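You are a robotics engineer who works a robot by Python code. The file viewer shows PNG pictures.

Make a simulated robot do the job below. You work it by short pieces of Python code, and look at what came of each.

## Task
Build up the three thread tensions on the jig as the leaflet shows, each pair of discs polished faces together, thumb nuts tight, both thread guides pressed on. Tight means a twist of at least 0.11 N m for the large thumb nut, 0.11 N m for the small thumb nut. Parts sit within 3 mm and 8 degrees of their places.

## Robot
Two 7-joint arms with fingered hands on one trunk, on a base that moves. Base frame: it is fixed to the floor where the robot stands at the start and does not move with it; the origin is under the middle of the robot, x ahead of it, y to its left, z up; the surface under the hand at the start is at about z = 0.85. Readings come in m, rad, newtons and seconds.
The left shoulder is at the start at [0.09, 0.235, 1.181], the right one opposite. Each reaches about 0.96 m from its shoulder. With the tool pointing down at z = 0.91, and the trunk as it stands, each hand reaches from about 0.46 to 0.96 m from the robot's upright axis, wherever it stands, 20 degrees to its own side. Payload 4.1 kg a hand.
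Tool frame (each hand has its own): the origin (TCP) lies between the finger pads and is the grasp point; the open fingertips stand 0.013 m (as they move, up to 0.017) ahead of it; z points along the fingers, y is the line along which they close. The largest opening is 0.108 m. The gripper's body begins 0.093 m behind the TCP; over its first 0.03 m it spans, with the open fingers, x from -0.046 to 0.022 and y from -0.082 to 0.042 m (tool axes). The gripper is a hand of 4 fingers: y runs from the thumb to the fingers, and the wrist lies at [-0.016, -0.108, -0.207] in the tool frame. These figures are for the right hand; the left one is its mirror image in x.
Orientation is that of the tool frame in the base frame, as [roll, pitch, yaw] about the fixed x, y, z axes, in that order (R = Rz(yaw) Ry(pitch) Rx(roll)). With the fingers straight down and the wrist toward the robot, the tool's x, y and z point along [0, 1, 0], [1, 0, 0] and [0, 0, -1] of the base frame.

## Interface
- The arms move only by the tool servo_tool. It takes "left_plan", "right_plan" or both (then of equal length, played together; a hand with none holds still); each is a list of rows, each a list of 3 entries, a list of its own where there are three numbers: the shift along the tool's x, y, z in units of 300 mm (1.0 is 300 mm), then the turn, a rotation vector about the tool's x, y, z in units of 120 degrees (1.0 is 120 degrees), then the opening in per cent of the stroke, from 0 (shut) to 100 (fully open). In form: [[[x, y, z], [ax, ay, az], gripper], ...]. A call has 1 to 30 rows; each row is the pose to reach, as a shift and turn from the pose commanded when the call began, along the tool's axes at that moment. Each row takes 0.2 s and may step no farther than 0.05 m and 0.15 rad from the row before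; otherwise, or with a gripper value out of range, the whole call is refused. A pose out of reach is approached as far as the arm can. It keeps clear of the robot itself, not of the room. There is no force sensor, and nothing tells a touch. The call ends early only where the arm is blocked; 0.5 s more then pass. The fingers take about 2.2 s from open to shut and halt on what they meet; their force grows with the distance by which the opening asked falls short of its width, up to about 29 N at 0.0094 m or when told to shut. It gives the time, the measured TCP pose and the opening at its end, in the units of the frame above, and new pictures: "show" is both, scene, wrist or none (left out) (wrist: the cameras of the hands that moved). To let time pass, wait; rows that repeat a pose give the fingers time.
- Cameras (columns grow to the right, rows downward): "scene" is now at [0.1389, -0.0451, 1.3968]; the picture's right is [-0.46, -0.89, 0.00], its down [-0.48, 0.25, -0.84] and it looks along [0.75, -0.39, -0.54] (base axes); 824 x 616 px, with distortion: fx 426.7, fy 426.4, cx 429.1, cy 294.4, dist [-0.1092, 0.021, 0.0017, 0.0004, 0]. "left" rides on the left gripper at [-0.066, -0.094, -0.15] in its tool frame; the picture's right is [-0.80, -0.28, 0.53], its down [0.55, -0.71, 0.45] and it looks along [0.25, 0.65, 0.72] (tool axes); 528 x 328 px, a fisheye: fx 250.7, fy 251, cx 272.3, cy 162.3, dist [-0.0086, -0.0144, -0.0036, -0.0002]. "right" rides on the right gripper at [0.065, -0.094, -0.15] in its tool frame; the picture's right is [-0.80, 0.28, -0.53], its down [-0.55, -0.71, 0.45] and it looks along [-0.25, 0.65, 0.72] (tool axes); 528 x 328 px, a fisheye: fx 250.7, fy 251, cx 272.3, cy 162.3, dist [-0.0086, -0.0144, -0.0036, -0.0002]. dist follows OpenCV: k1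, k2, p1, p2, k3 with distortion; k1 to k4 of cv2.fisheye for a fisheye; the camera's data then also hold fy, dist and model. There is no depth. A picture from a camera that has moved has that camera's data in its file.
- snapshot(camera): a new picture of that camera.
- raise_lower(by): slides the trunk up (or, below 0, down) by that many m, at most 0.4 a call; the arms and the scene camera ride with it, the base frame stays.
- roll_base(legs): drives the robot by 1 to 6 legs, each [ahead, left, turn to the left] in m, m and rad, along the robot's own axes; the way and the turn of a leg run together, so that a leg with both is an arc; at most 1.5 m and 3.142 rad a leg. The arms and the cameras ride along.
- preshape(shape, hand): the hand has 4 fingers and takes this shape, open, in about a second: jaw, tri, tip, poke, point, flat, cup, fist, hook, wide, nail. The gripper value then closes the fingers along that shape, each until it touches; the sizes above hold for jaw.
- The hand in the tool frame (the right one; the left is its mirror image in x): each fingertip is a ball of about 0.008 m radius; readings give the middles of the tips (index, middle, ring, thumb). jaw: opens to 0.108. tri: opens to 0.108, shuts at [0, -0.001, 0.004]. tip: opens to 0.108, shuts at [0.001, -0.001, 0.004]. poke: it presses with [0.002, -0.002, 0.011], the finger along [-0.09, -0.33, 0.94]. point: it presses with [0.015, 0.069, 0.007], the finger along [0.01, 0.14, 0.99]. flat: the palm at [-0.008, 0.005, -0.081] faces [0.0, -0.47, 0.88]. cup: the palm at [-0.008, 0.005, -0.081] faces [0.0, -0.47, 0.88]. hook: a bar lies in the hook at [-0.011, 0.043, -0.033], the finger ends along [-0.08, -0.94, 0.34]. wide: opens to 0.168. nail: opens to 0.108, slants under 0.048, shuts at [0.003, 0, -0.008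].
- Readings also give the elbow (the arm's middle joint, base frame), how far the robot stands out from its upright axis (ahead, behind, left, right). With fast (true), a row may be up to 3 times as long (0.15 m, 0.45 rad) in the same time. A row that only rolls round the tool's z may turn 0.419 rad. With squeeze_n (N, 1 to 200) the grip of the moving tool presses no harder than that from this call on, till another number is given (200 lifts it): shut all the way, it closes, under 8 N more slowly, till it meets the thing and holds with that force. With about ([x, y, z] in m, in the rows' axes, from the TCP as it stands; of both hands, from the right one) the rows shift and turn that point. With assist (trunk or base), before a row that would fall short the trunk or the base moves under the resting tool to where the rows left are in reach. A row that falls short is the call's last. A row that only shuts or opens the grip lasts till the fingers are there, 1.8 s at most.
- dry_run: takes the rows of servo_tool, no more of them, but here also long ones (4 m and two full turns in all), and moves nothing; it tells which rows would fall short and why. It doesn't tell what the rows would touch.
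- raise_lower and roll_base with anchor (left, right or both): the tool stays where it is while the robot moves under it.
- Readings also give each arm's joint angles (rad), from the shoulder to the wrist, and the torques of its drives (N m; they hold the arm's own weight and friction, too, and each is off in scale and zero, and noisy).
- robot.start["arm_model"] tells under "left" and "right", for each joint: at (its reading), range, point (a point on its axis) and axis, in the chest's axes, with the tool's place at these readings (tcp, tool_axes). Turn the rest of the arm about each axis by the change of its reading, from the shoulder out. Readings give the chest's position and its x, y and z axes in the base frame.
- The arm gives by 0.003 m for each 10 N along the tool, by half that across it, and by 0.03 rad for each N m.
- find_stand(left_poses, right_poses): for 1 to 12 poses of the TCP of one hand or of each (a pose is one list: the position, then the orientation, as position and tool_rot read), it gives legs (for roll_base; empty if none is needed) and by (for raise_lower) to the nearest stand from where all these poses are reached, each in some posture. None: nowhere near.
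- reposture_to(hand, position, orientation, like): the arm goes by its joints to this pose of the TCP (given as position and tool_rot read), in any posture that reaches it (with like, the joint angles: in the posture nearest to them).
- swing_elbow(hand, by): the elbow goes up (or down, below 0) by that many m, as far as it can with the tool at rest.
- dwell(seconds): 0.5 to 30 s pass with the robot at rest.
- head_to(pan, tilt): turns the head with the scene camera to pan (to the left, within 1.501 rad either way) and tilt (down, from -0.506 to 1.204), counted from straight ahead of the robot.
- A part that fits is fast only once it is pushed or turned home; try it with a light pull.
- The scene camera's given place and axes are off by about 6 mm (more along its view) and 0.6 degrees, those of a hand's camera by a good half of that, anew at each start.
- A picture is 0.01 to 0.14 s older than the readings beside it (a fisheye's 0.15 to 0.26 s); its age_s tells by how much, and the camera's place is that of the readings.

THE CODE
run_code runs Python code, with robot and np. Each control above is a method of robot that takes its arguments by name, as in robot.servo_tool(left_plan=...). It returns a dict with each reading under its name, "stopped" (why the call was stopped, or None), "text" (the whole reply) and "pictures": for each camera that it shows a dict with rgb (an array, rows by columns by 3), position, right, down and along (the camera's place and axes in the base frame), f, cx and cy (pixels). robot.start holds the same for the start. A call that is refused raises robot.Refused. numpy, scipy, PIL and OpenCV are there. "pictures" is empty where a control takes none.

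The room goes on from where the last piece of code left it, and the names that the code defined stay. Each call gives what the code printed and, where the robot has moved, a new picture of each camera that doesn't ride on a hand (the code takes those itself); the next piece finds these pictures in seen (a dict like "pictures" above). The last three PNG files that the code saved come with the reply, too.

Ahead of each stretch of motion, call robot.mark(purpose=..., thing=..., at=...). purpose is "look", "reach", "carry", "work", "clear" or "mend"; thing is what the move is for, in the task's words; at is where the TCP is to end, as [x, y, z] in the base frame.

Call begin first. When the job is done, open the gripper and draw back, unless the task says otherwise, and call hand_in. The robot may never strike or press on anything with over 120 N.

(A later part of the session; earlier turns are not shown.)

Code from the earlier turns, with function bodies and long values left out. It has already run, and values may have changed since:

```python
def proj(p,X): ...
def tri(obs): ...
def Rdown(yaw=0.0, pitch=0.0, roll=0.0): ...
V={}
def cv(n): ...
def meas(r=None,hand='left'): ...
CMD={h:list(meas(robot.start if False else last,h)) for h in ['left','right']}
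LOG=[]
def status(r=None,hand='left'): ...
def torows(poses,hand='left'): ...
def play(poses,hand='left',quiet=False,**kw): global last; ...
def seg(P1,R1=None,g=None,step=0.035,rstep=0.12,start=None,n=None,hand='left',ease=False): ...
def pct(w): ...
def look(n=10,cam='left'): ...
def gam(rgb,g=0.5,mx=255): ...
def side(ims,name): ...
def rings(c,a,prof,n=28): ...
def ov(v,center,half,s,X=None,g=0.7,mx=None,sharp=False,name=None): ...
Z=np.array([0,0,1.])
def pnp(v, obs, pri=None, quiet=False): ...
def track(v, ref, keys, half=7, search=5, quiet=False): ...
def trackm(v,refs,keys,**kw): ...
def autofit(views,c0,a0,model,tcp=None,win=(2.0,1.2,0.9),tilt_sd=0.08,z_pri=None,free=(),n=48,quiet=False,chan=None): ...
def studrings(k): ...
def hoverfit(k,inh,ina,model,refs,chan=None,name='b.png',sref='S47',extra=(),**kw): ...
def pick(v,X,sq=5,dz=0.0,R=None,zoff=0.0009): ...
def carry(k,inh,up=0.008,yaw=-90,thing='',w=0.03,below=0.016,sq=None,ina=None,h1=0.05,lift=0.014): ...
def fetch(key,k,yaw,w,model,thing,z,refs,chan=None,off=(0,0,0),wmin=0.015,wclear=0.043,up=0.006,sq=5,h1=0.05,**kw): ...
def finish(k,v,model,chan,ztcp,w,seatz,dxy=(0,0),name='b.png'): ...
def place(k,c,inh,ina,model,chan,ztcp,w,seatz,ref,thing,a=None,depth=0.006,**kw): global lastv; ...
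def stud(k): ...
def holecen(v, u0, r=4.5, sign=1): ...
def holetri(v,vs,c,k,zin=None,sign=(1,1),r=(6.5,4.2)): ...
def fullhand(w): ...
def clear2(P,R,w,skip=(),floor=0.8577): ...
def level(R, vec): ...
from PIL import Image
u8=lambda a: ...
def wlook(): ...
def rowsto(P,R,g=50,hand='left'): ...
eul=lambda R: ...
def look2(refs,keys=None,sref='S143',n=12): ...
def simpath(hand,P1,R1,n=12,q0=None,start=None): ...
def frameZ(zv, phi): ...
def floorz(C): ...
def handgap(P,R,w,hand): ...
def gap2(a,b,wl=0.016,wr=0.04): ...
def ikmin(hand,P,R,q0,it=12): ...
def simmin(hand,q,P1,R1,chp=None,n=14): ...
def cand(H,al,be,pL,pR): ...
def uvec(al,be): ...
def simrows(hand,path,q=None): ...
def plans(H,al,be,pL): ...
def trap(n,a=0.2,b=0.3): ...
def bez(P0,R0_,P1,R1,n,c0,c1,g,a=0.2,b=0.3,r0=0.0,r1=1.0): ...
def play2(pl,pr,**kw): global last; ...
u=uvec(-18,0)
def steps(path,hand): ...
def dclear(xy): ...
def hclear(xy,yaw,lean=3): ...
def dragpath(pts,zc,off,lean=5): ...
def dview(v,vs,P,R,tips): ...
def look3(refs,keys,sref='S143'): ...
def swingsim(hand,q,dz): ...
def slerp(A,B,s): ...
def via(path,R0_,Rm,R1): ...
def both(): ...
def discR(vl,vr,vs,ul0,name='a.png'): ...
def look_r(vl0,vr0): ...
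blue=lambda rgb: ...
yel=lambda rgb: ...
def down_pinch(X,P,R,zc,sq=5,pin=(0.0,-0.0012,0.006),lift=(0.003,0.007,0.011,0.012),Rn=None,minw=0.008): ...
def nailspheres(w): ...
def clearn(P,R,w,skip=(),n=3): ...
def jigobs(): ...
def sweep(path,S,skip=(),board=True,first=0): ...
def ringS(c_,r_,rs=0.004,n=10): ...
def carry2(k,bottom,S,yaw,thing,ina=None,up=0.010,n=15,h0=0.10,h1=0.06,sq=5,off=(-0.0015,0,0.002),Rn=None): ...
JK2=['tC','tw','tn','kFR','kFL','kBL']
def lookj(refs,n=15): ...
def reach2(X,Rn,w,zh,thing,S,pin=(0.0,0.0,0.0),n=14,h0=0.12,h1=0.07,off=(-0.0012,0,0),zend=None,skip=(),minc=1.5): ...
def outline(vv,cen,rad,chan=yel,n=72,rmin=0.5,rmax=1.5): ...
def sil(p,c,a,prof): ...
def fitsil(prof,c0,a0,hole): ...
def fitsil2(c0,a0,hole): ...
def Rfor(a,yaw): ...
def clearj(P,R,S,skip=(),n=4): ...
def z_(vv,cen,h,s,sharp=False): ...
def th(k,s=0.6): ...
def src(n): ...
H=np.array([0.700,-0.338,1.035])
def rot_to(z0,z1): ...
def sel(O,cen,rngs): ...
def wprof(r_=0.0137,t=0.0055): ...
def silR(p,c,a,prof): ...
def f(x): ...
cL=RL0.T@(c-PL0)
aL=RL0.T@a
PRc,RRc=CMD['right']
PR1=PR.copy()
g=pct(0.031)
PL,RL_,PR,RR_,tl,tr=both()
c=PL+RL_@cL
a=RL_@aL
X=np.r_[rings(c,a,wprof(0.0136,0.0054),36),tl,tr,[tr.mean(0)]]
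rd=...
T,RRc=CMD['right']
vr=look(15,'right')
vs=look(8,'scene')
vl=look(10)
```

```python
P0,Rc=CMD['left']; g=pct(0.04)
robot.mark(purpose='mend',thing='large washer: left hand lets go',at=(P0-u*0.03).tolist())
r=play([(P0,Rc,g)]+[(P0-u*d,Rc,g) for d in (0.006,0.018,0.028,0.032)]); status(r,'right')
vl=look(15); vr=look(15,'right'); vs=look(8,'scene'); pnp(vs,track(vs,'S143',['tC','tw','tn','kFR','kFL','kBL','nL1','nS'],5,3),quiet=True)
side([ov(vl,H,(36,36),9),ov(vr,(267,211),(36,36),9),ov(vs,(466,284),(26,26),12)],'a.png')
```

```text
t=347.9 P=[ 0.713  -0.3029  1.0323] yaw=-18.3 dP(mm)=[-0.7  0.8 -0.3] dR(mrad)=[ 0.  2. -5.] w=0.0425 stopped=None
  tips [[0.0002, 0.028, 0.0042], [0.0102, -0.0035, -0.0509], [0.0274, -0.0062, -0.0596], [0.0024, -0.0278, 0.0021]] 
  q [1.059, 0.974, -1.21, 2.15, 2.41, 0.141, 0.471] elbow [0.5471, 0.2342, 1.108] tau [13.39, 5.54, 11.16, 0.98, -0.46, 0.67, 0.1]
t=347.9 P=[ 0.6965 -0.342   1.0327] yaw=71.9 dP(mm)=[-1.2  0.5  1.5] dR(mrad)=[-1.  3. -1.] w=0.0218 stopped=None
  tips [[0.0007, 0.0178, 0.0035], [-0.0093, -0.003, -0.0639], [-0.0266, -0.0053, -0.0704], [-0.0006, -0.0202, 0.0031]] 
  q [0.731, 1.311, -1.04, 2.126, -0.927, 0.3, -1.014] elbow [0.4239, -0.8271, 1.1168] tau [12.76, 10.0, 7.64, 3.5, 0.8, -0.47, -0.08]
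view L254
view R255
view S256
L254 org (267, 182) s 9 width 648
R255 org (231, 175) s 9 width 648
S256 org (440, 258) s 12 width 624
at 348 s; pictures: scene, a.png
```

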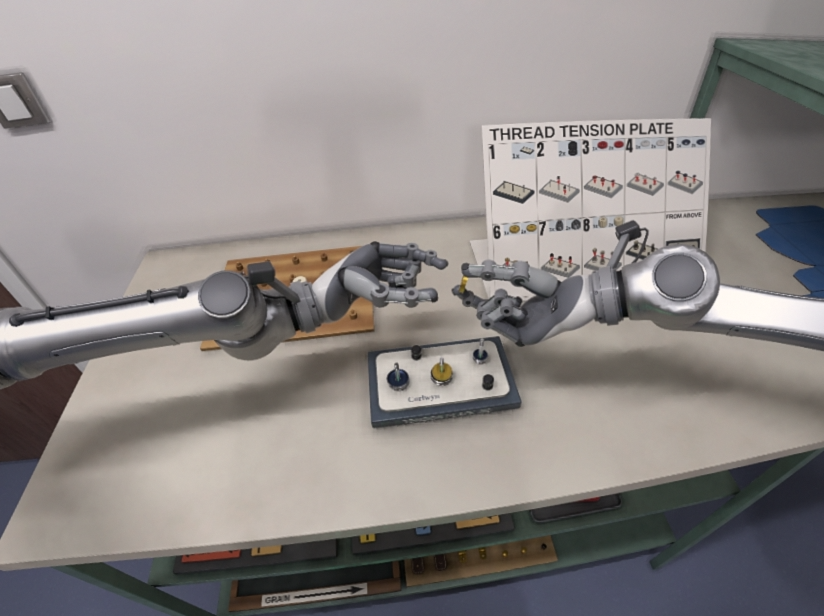

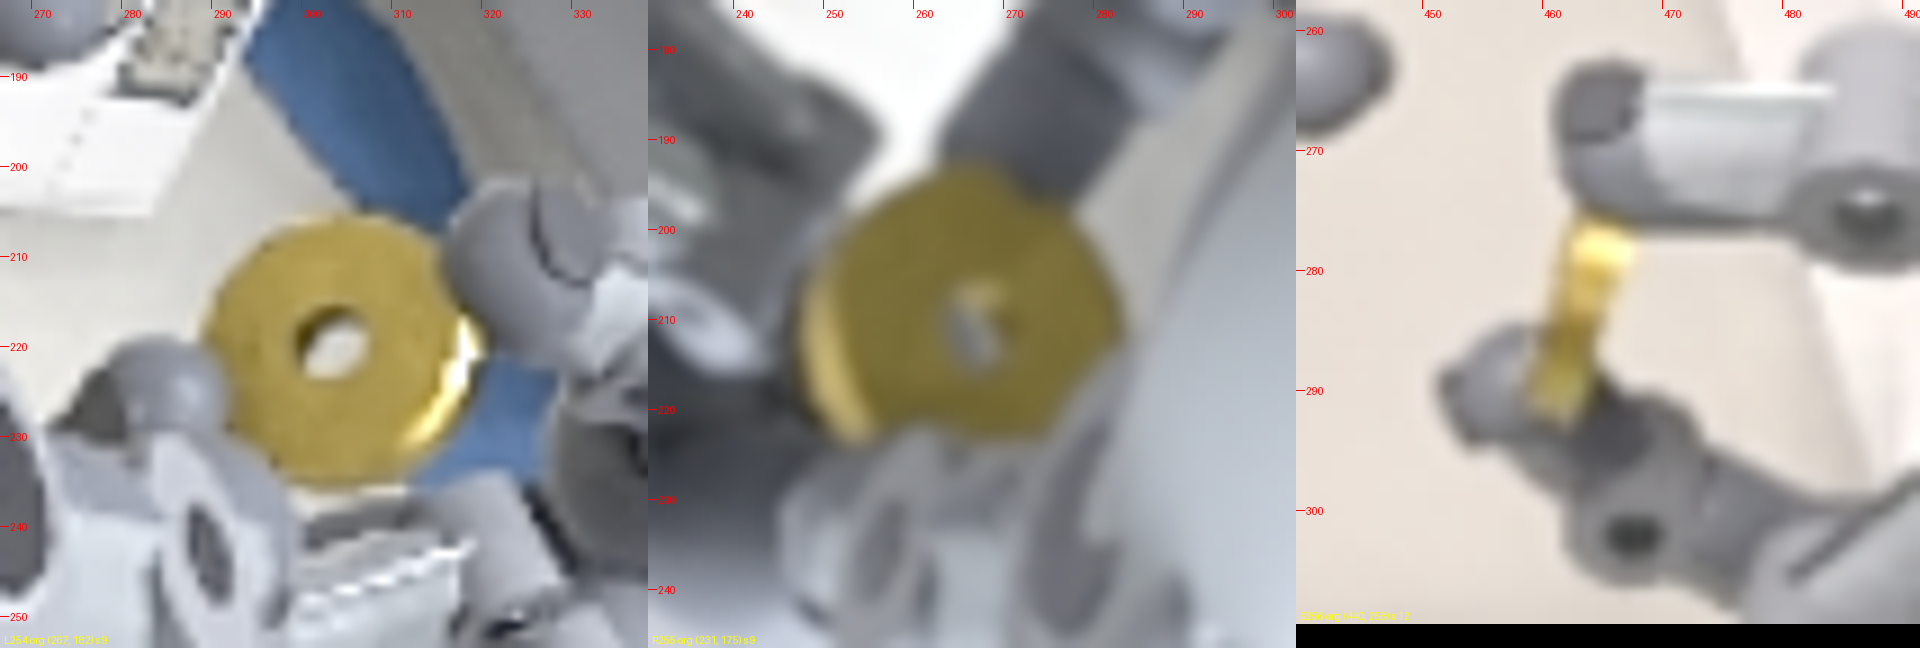

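```python
S1=stud('s1'); P0,R0_=CMD['right']; P0l,R0l=CMD['left']
midR=np.array([0.0007,-0.001,0.0038]); botR=midR+[0,0,0.0028]
Rr=Rdown(0); TRs=S1+[0,0,0.009]-Rr@botR+np.array([0.0015,0,-0.001])
pr=bez(P0,R0_,TRs,Rr,25,np.array([0,0.02,0.02]),np.array([0,0,0.07]),0,r1=0.92); pr+=[pr[-1]]
Rl=Rdown(-100); TLo=np.array([0.748,-0.115,0.965])
pl=bez(P0l,R0l,TLo,Rl,21,-u*0.09,np.array([0,0.0,0.03]),pct(0.04),a=0.1); pl+=[pl[-1]]*5
print(steps(pl,'left'),steps(pr,'right'),np.round(simrows('left',pl)[1:5],2),np.round(simrows('right',pr)[1:5],2))
g2=[round(gap2(a_,b_,0.04,0.022)*1000) for a_,b_ in zip(pl,pr)]; print(g2)
print([round(handgap(p_[0],p_[1],0.04,'left')*1000) for p_ in pl]); print([round(handgap(p_[0],p_[1],0.022,'right')*1000) for p_ in pr])
d=robot.dry_run(left_plan=torows(pl),right_plan=torows(pr,'right'))['text']; print(d[:60])
assert 'every row' in d and min(g2[2:])>20 and max(steps(pl,'left')[1],steps(pr,'right')[1])<0.15 and simrows('left',pl)[4]>0.99
robot.mark(purpose='carry',thing='large brass washer onto left stud',at=TRs.tolist())
r=play2(pl,pr,squeeze_n=6)
vl=look(15); vr=look(15,'right'); vs=look(6,'scene')
side([Image.fromarray(u8(gam(V[k]['rgb'],0.8))).resize((924,574),Image.LANCZOS) for k in (vl,vr)],'a.png')
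```

```text
(0.013, 0.12) (0.008, 0.14) [0.   0.39 0.59 1.06] [0.   0.41 0.44 1.11]
[29, 35, 41, 46, 51, 55, 60, 64, 68, 73, 77, 82, 87, 92, 97, 100, 100, 98, 91, 84, 82, 81, 81, 81, 81, 81]
[67, 71, 81, 85, 90, 88, 85, 81, 78, 90, 86, 81, 75, 81, 126, 121, 116, 111, 107, 104, 103, 103, 103, 103, 103, 103]
[42, 45, 50, 56, 62, 65, 67, 70, 72, 70, 66, 61, 56, 51, 45, 39, 33, 27, 21, 16, 11, 7, 5, 3, 2, 2]
every row is in reach
left fingertips at the last pose, as n
t=354.4 P=[ 0.7474 -0.1135  0.9649] yaw=-99.6 dP(mm)=[-0.6  1.5 -0.1] dR(mrad)=[-4.  5.  7.] w=0.0425 stopped=None
  tips [[0.0002, 0.028, 0.0042], [0.0102, -0.0035, -0.0509], [0.0274, -0.0062, -0.0596], [0.0024, -0.0278, 0.0021]] 
  q [1.086, 1.004, -0.852, 1.95, 1.878, -1.258, -0.651] elbow [0.5474, 0.2423, 1.13] tau [15.15, 6.3, 10.77, 0.26, -0.26, 0.83, 0.23]
t=354.4 P=[ 0.6713 -0.2471  0.9379] yaw=-0.1 dP(mm)=[-0.7  0.2  0.5] dR(mrad)=[ 2.  5. -2.] w=0.0213 stopped=None
  tips [[0.0008, 0.0183, 0.004], [-0.0093, -0.003, -0.0639], [-0.0266, -0.0053, -0.0704], [-0.0006, -0.0202, 0.0031]] 
  q [1.772, 0.641, -1.595, 2.087, -2.086, 1.395, -1.215] elbow [0.6325, -0.552, 1.2948] tau [17.54, 5.57, 7.17, -0.57, 0.03, 0.37, -0.03]
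view L257
view R258
view S259
at 354 s; pictures: scene, a.png
```

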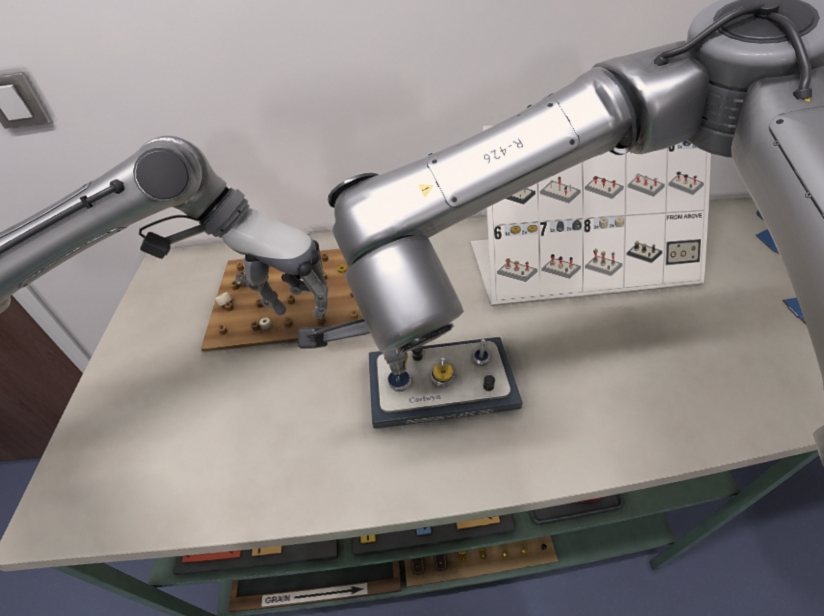

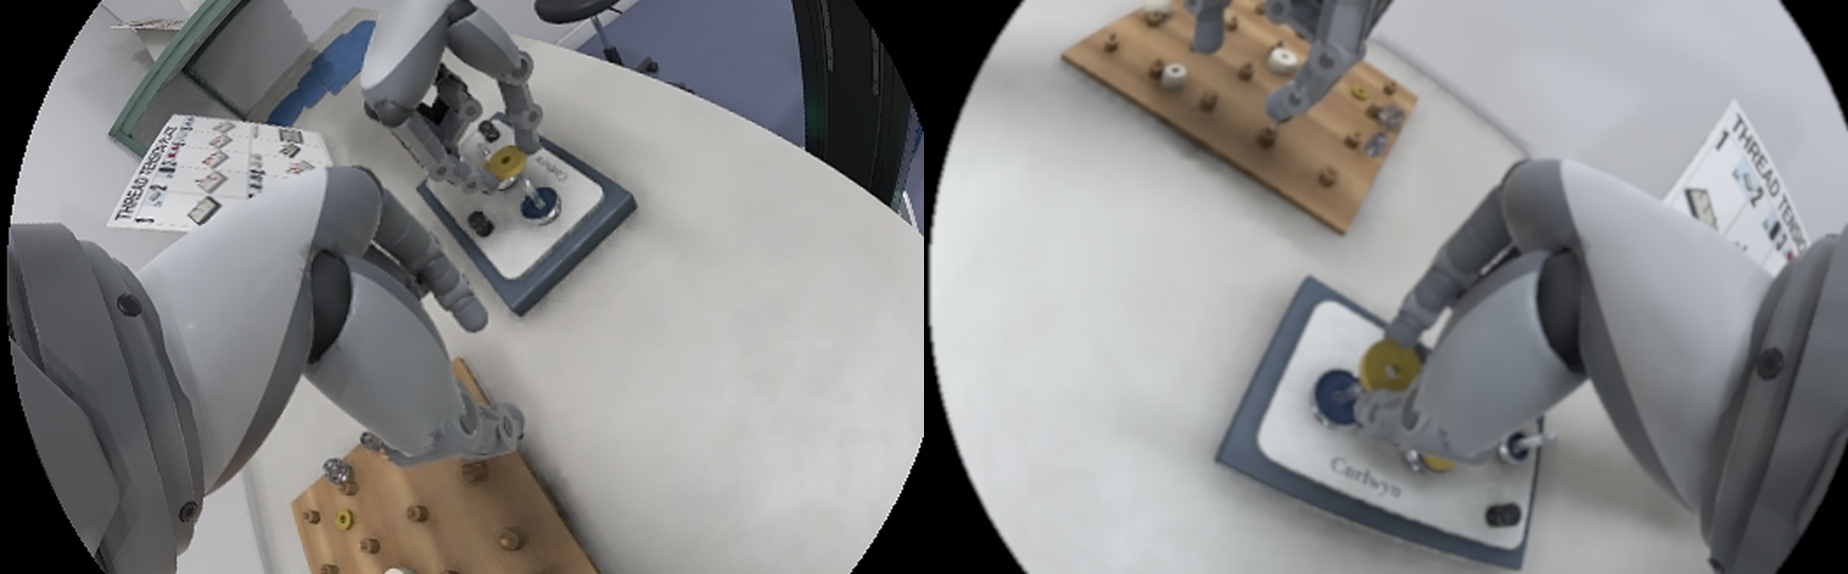

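```python
pnp(vl,trackm(vl,['L187','L190','L90','L78','L100','L5','L31'] if False else ['L190','L90','L78','L100','L5','L31'],JK2+['p1t','p2t'],half=6,search=4),pri=np.r_[[.002]*3,[.003]*3])
pnp(vr,trackm(vr,['R191','R197','L90','L78','L100','L5','L31'],JK2+['p1t','p2t'],half=7,search=6),pri=np.r_[[.003]*3,[.005]*3])
pnp(vs,track(vs,'S143',JK2+['nL1','nS'],5,3))
PL,RL_,PR,RR_,tl,tr=both(); c0=PR+RR_@(midR-[0,0,0.0026])
MWR=[(0.0136,0,'all'),(0.0034,0,'all'),(0.0136,-0.0046,'near')]
c,a,m=autofit([vl,vr],c0,Z,MWR,None,win=(2.5,1.5,1.0),tilt_sd=0.05)
print((c-a*0.0055-S1)*1000,(c-c0)*1000)
X=np.r_[studrings('s1'),rings(c,a,m)]
side([ov(vl,S1,(24,26),13,X=X,sharp=True),ov(vr,S1,(28,26),13,X=X,sharp=True),ov(vs,S1,(20,26),13,X=X,sharp=True)],'a.png')
```

```text
L257 dv [-0.2  0.1 -0.1  0.3 -0.2 -0.4] res {'kFL': [0.1, -0.0], 'kBL': [-0.1, -0.1], 'tC': [0.1, 0.1]}
R258 dv [ 0.7 -0.7 -0.1  0.3 -1.7  0.9] res {'kFR': [-0.5, -0.1], 'tC': [-0.6, -0.1], 'kFL': [0.1, 0.2], 'kBL': [0.1, -0.0], 'p2t': [3.5, -0.0]}
S259 dv [ 0.1  0.1 -0.2  0.4  0.3 -0.2] res {'tC': [-0.1, 0.0], 'kFR': [-0.2, -0.0], 'kFL': [0.1, -0.0], 'kBL': [-0.0, 0.1], 'nS': [0.1, -0.0]}
fit [ 0.6698 -0.2469  0.9377] tilt [-0.1 13.6] rms 0.5 sd [0.1 0.2 0.2 1.1 0.7] n {('L257', 0): 38, ('L257', 1): 8, ('L257', 2): 14, ('R258', 0): 18, ('R258', 1): 2, ('R258', 2): 9} model 
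[ 0.3712 -1.5697  9.5391] [-0.4473 -0.4943  0.9782]
L257 org (271, 73) s 13 width 624
R258 org (227, 191) s 13 width 728
S259 org (377, 338) s 13 width 520
at 354 s; pictures: a.png
```

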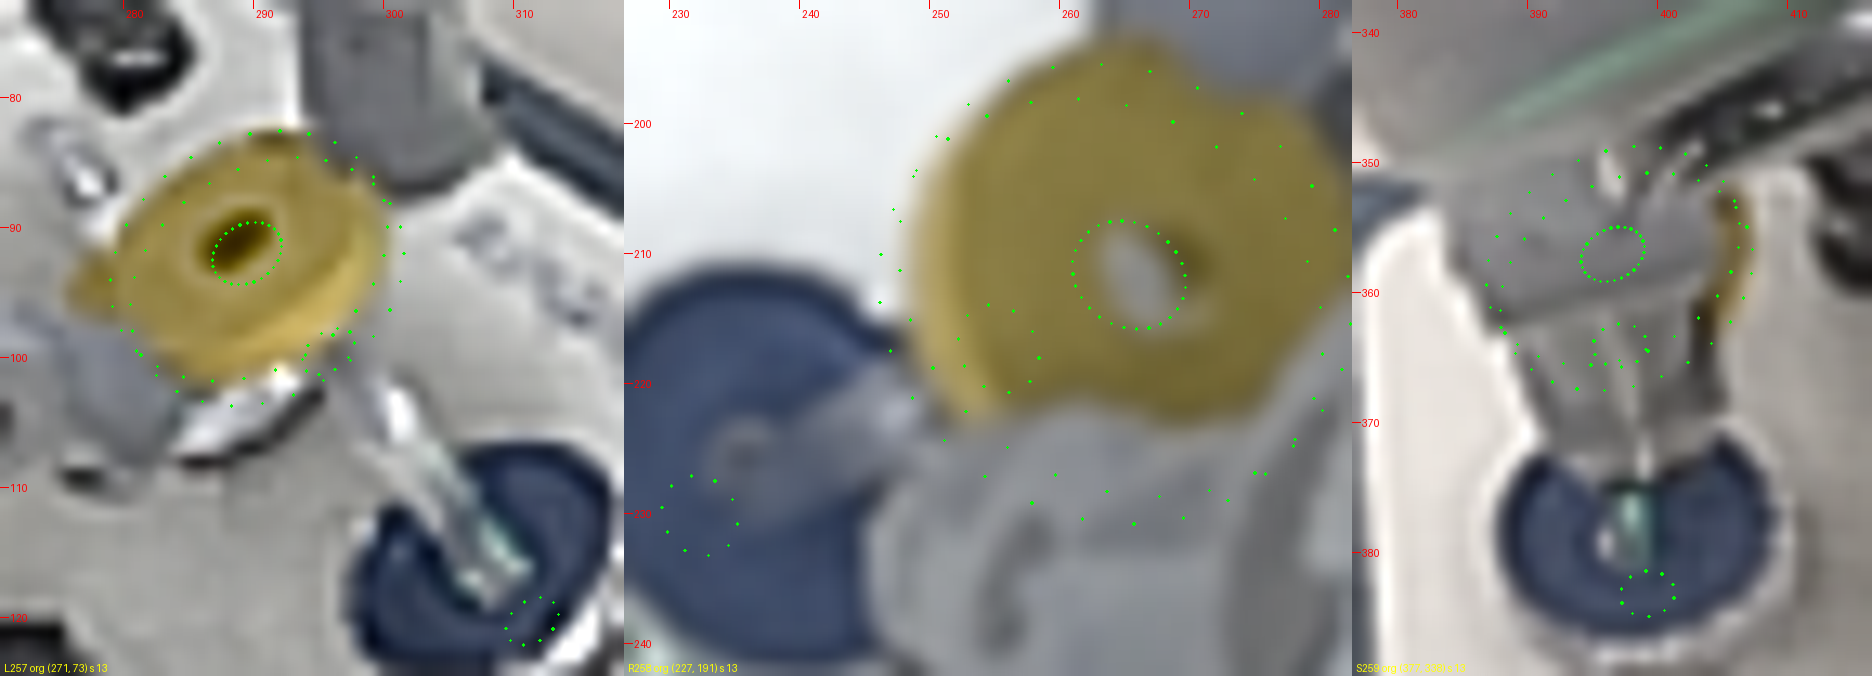

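```python
h,e=tri([(cv(vl),(288.3,90.7)),(cv(vr),(267.4,210.6))]); print(h,(h-S1)*1000,e)
c,a,m=autofit([vl,vr],h,Z,[(0.0137,0,'all'),(0.0034,0,'all'),(0.0136,-0.0046,'near')],None,win=(1.0,0.8),tilt_sd=0.04)
print((c-a*0.0055-S1)*1000)
X=np.r_[studrings('s1'),rings(c,a,m)]
side([ov(vl,S1,(24,26),13,X=X,sharp=True),ov(vr,S1+[0,0,0.008],(30,26),13,X=X,sharp=True),ov(vs,S1,(20,26),13,X=X,sharp=True)],'a.png')
```

```text
[ 0.67   -0.2471  0.9402] [ 0.5345 -0.4916 17.3564] [array([-0.01, -0.  ]), array([-0.02,  0.01])]
fit [ 0.67   -0.2477  0.9394] tilt [-1.3  0.9] rms 0.3 sd [0.1 0.1 0.1 0.7 0.5] n {('L257', 0): 36, ('L257', 1): 13, ('L257', 2): 19, ('R258', 0): 19, ('R258', 1): 10, ('R258', 2): 12} model 
[ 0.6369 -1.1428 11.0569]
L257 org (271, 73) s 13 width 624
R258 org (230, 188) s 13 width 780
S259 org (377, 338) s 13 width 520
at 354 s; pictures: a.png
```

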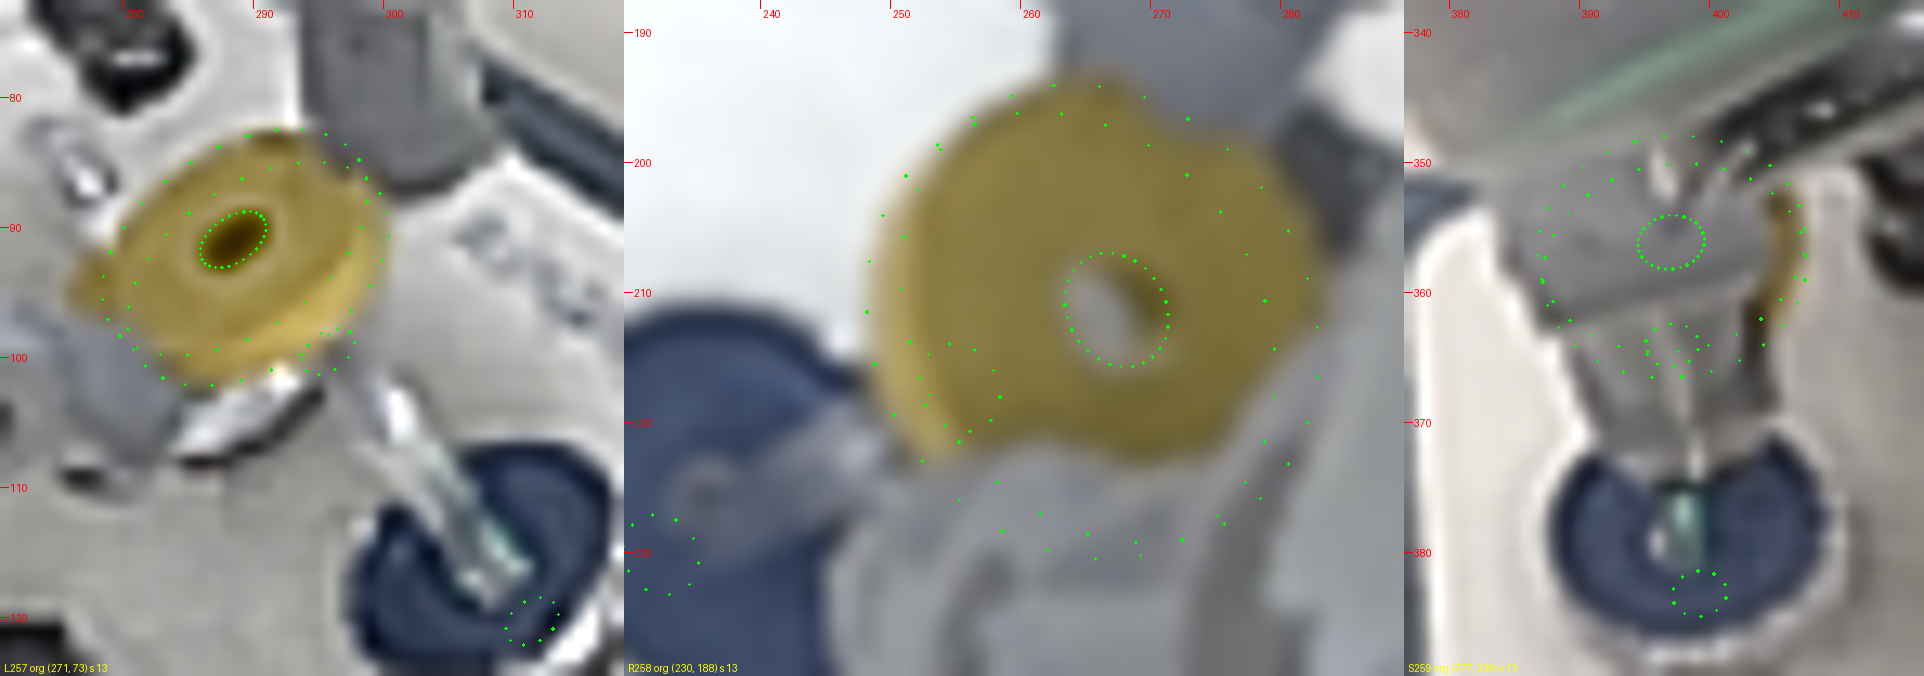

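```python
P0,Rc=CMD['right']; T=P0+np.array([-0.0006,0.0010,-0.009])
path=seg(T,n=4,ease=True,hand='right'); path+=[path[-1]]
r=play(path,hand='right',squeeze_n=6)
def look_r(vl0,vr0):
    vl=look(15); vr=look(15,'right'); vs=look(6,'scene')
    pnp(vl,trackm(vl,[vl0],JK2+['p1t'],half=6,search=4),pri=np.r_[[.002]*3,[.003]*3],quiet=True)
    pnp(vr,trackm(vr,[vr0],JK2,half=7,search=6),pri=np.r_[[.003]*3,[.005]*3],quiet=True)
    pnp(vs,track(vs,'S143',JK2+['nL1','nS'],5,3),quiet=True); return vl,vr,vs
vl,vr,vs=look_r(vl,vr)
c0=c+np.array([-0.0006,0.0010,-0.009]); ul,rl=holecen(vl,proj(cv(vl),c0)[0],3.6,-1); print(ul,rl)
h,e=tri([(cv(vl),ul),(cv(vr),(267.4,210.8))]); print((h-S1)*1000,e)
c,a,m=autofit([vl,vr],h,Z,[(0.0137,0,'all'),(0.0034,0,'all'),(0.0136,-0.0046,'near')],None,win=(1.0,0.8),tilt_sd=0.04)
print((c-a*0.0055-S1)*1000)
X=np.r_[studrings('s1'),rings(c,a,m)]
side([ov(vl,S1,(24,26),13,X=X,sharp=True),ov(vr,S1+[0,0,0.004],(30,26),13,X=X,sharp=True),ov(vs,S1,(20,26),13,X=X,sharp=True)],'a.png')
```

```text
t=355.9 P=[ 0.6706 -0.2442  0.9298] yaw=-0.1 dP(mm)=[-0.8  2.1  1.4] dR(mrad)=[ 2.  5. -2.] w=0.0213 stopped=None
  tips [[0.0008, 0.0183, 0.004], [-0.0093, -0.003, -0.0639], [-0.0266, -0.0053, -0.0704], [-0.0006, -0.0202, 0.0031]] 
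  q [1.758, 0.623, -1.602, 2.082, -2.103, 1.396, -1.201] elbow [0.633, -0.5504, 1.2904] tau [18.8, 5.39, 7.19, -0.31, 0.06, 0.46, 0.02]
view L260
view R261
view S262
[293.5009  95.9803] 2.068160800226783
[-0.1682  1.2721  7.9387] [array([-0.09, -0.02]), array([-0.14,  0.06])]
fit [ 0.6691 -0.2456  0.9305] tilt [-0.1  0.4] rms 0.37 sd [0.1 0.1 0.1 0.8 0.6] n {('L260', 0): 37, ('L260', 1): 13, ('L260', 2): 24, ('R261', 0): 21, ('R261', 1): 8, ('R261', 2): 13} model 
[-0.3371  0.939   2.215 ]
L260 org (271, 73) s 13 width 624
R261 org (235, 187) s 13 width 780
S262 org (377, 338) s 13 width 520
at 356 s; pictures: scene, a.png
```

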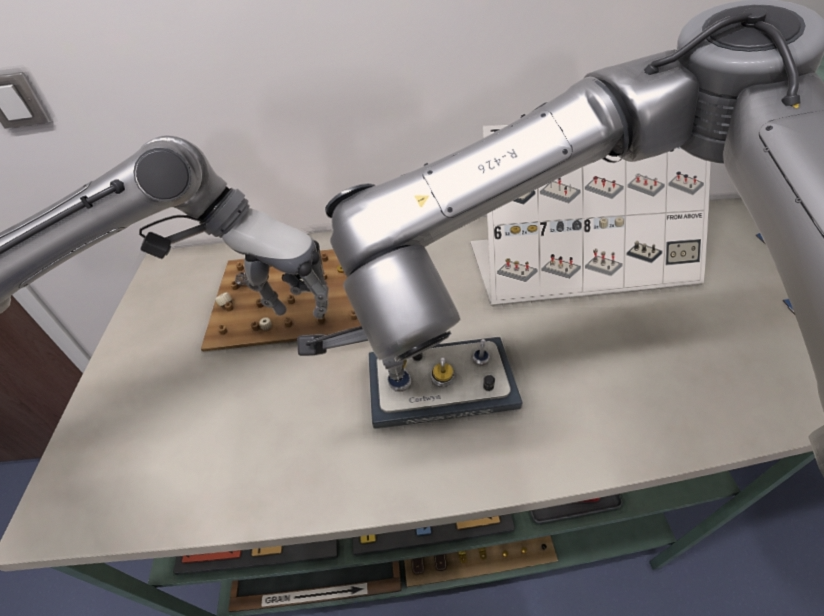

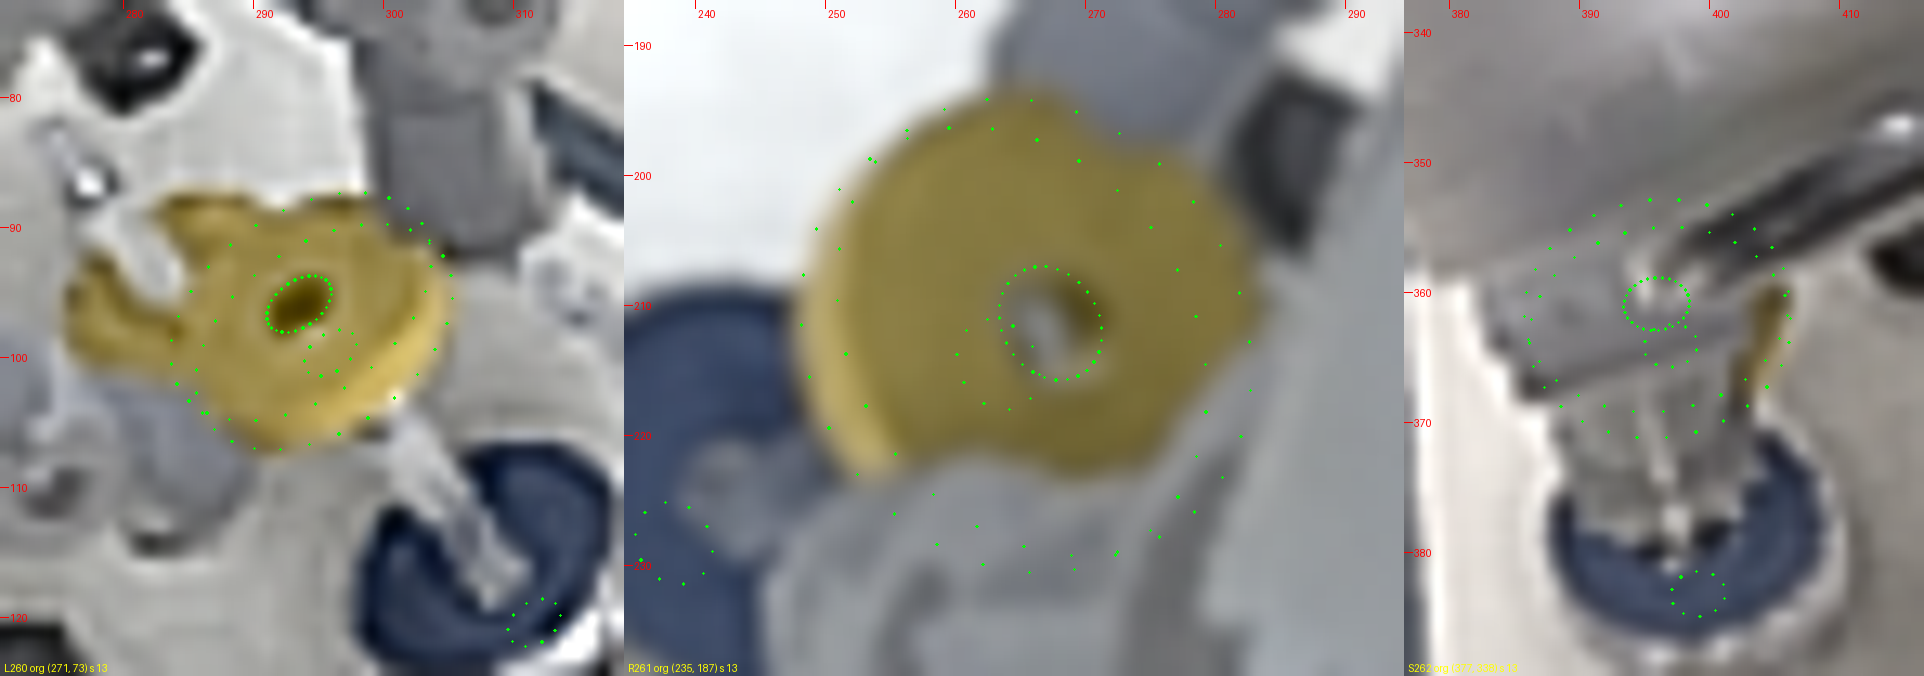

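```python
P0,Rc=CMD['right']; T=P0+np.array([0.0002,-0.0010,0])
path=[(T-[0,0,dz],Rc,0) for dz in (0.0005,0.002,0.0045,0.0075,0.0105,0.0105)]
r=play(path,hand='right',squeeze_n=6)
vl,vr,vs=look_r(vl,vr)
c,a,m=autofit([vl,vr],c+[0.0002,-0.001,-0.0105],Z,[(0.0137,0,'all'),(0.0136,-0.0046,'near')],None,win=(1.5,1.0,0.8),tilt_sd=0.04)
print((c-a*0.0055-S1)*1000)
X=np.r_[studrings('s1'),rings(c,a,m)]
side([ov(vl,S1,(24,26),13,X=X,sharp=True),ov(vr,S1+[0,0,-0.002],(30,26),13,X=X,sharp=True),ov(vs,S1,(20,26),13,X=X,sharp=True)],'a.png')
```

```text
t=357.6 P=[ 0.6694 -0.2448  0.9183] yaw=-0.1 dP(mm)=[-2.2  2.5  0.4] dR(mrad)=[ 2.  5. -2.] w=0.0213 stopped=None
  tips [[0.0008, 0.0183, 0.004], [-0.0093, -0.003, -0.0639], [-0.0266, -0.0053, -0.0704], [-0.0006, -0.0202, 0.0031]] 
  q [1.756, 0.614, -1.628, 2.08, -2.121, 1.381, -1.183] elbow [0.6377, -0.5449, 1.2845] tau [17.91, 5.43, 7.31, -0.08, 0.04, 0.46, 0.05]
view L263
view R264
view S265
fit [ 0.6699 -0.2467  0.92  ] tilt [-0.7  2.2] rms 0.31 sd [0.1 0.1 0.1 0.7 0.6] n {('L263', 0): 39, ('L263', 1): 15, ('R264', 0): 27, ('R264', 1): 8} model 
[ 0.4591 -0.2789 -8.3063]
L263 org (271, 73) s 13 width 624
R264 org (238, 185) s 13 width 780
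S265 org (376, 337) s 13 width 520
at 358 s; pictures: scene, a.png
```

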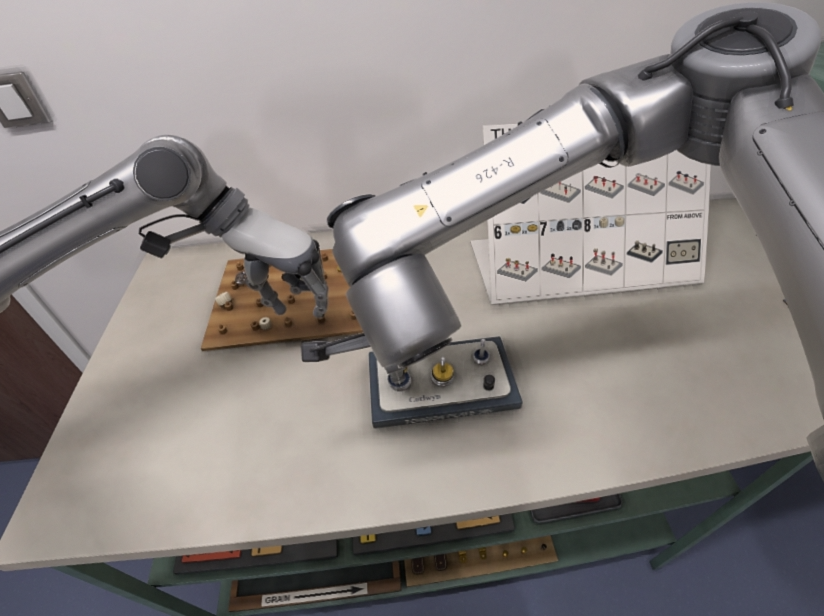

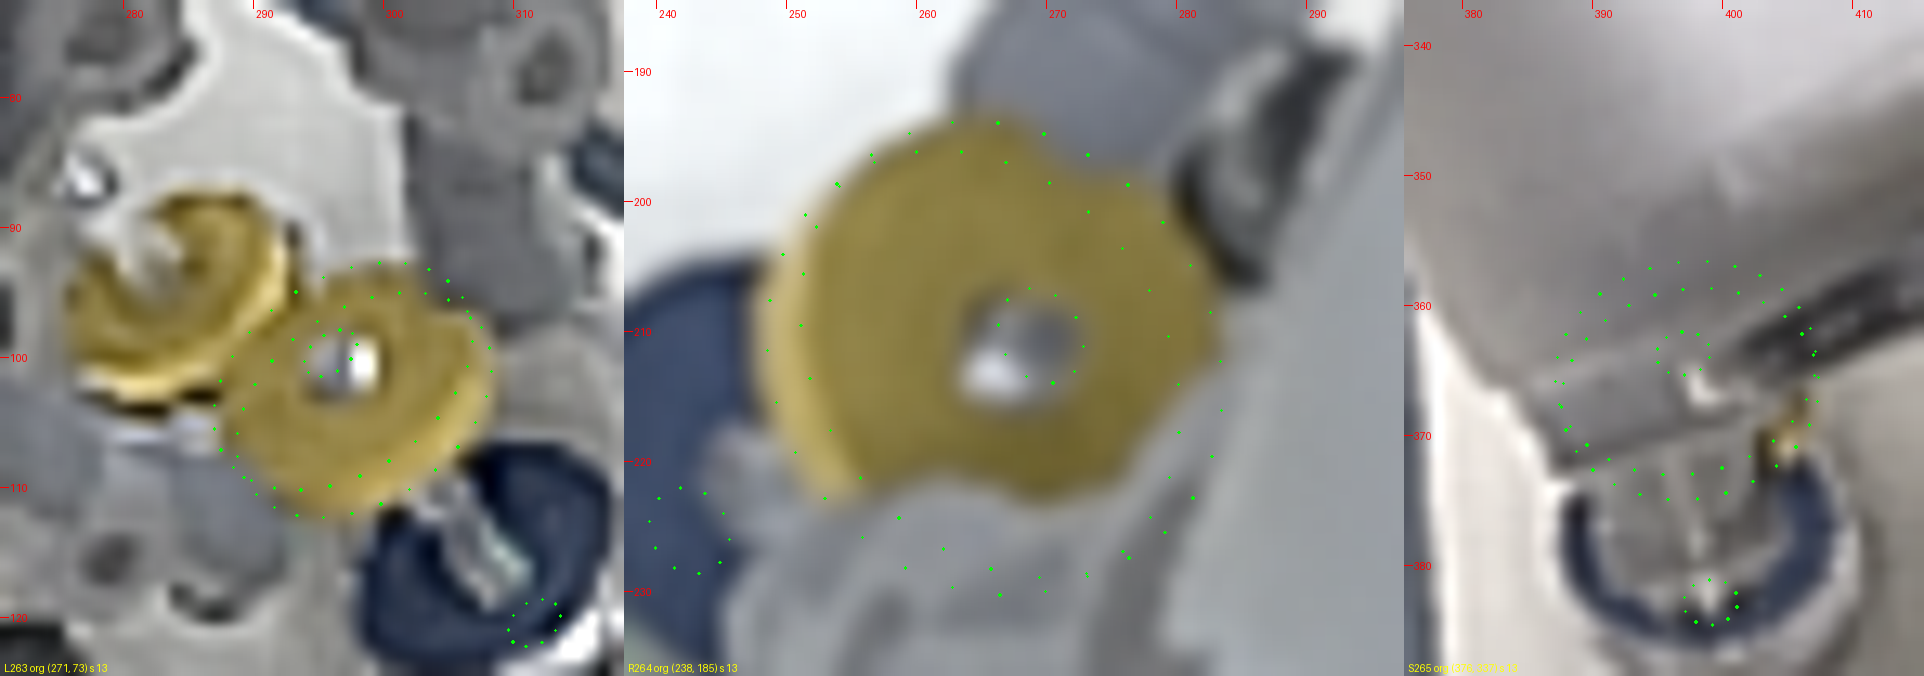

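```python
P0,Rc=CMD['right']; T=P0+np.array([0.0,0,-0.0205])
path=seg(T,n=5,ease=True,hand='right')+[(T,Rc,pct(0.035)),(T,Rc,pct(0.035))]
r=play(path,hand='right',squeeze_n=6)
vl,vr,vs=look_r(vl,vr)
seat=np.r_[S1[:2],0.8945]
c,a,m=autofit([vl,vr],seat,Z,[(0.0137,0,'all')],None,win=(2,1.2,0.8),tilt_sd=0.04); print('seat off',((c-seat)*1000).round(1))
X=np.r_[studrings('s1'),rings(seat,Z,[(0.0137,0)]),rings(np.r_[stud('s2')[:2],0.8945],Z,[(0.0137,0)])]
side([ov(vl,seat+[0,-0.02,0],(28,26),13,X=X,sharp=True),ov(vr,seat,(26,26),13,X=X,sharp=True),ov(vs,seat,(20,26),13,X=X,sharp=True)],'a.png')
```

```text
t=360.1 P=[ 0.6719 -0.2461  0.9002] yaw=-0.1 dP(mm)=[0.3 1.2 2.8] dR(mrad)=[ 2.  5. -2.] w=0.0365 stopped=None
  tips [[0.0005, 0.0262, 0.0036], [-0.0089, -0.0039, -0.0517], [-0.0267, -0.007, -0.0602], [-0.0021, -0.0258, 0.0029]] 
  q [1.724, 0.595, -1.651, 2.073, -2.164, 1.379, -1.164] elbow [0.6369, -0.5445, 1.2698] tau [18.15, 5.61, 7.13, 0.61, 0.1, 0.47, 0.05]
view L266
view R267
view S268
fit [ 0.6699 -0.2464  0.8946] tilt [-1.2 15.6] rms 0.44 sd [0.1 0.1 0.2 1.2 0.9] n {('L266', 0): 40, ('R267', 0): 25} model 
seat off [0.4 0.2 0.1]
L266 org (270, 80) s 13 width 728
R267 org (236, 187) s 13 width 676
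S268 org (378, 349) s 13 width 520
at 360 s; pictures: scene, a.png
```

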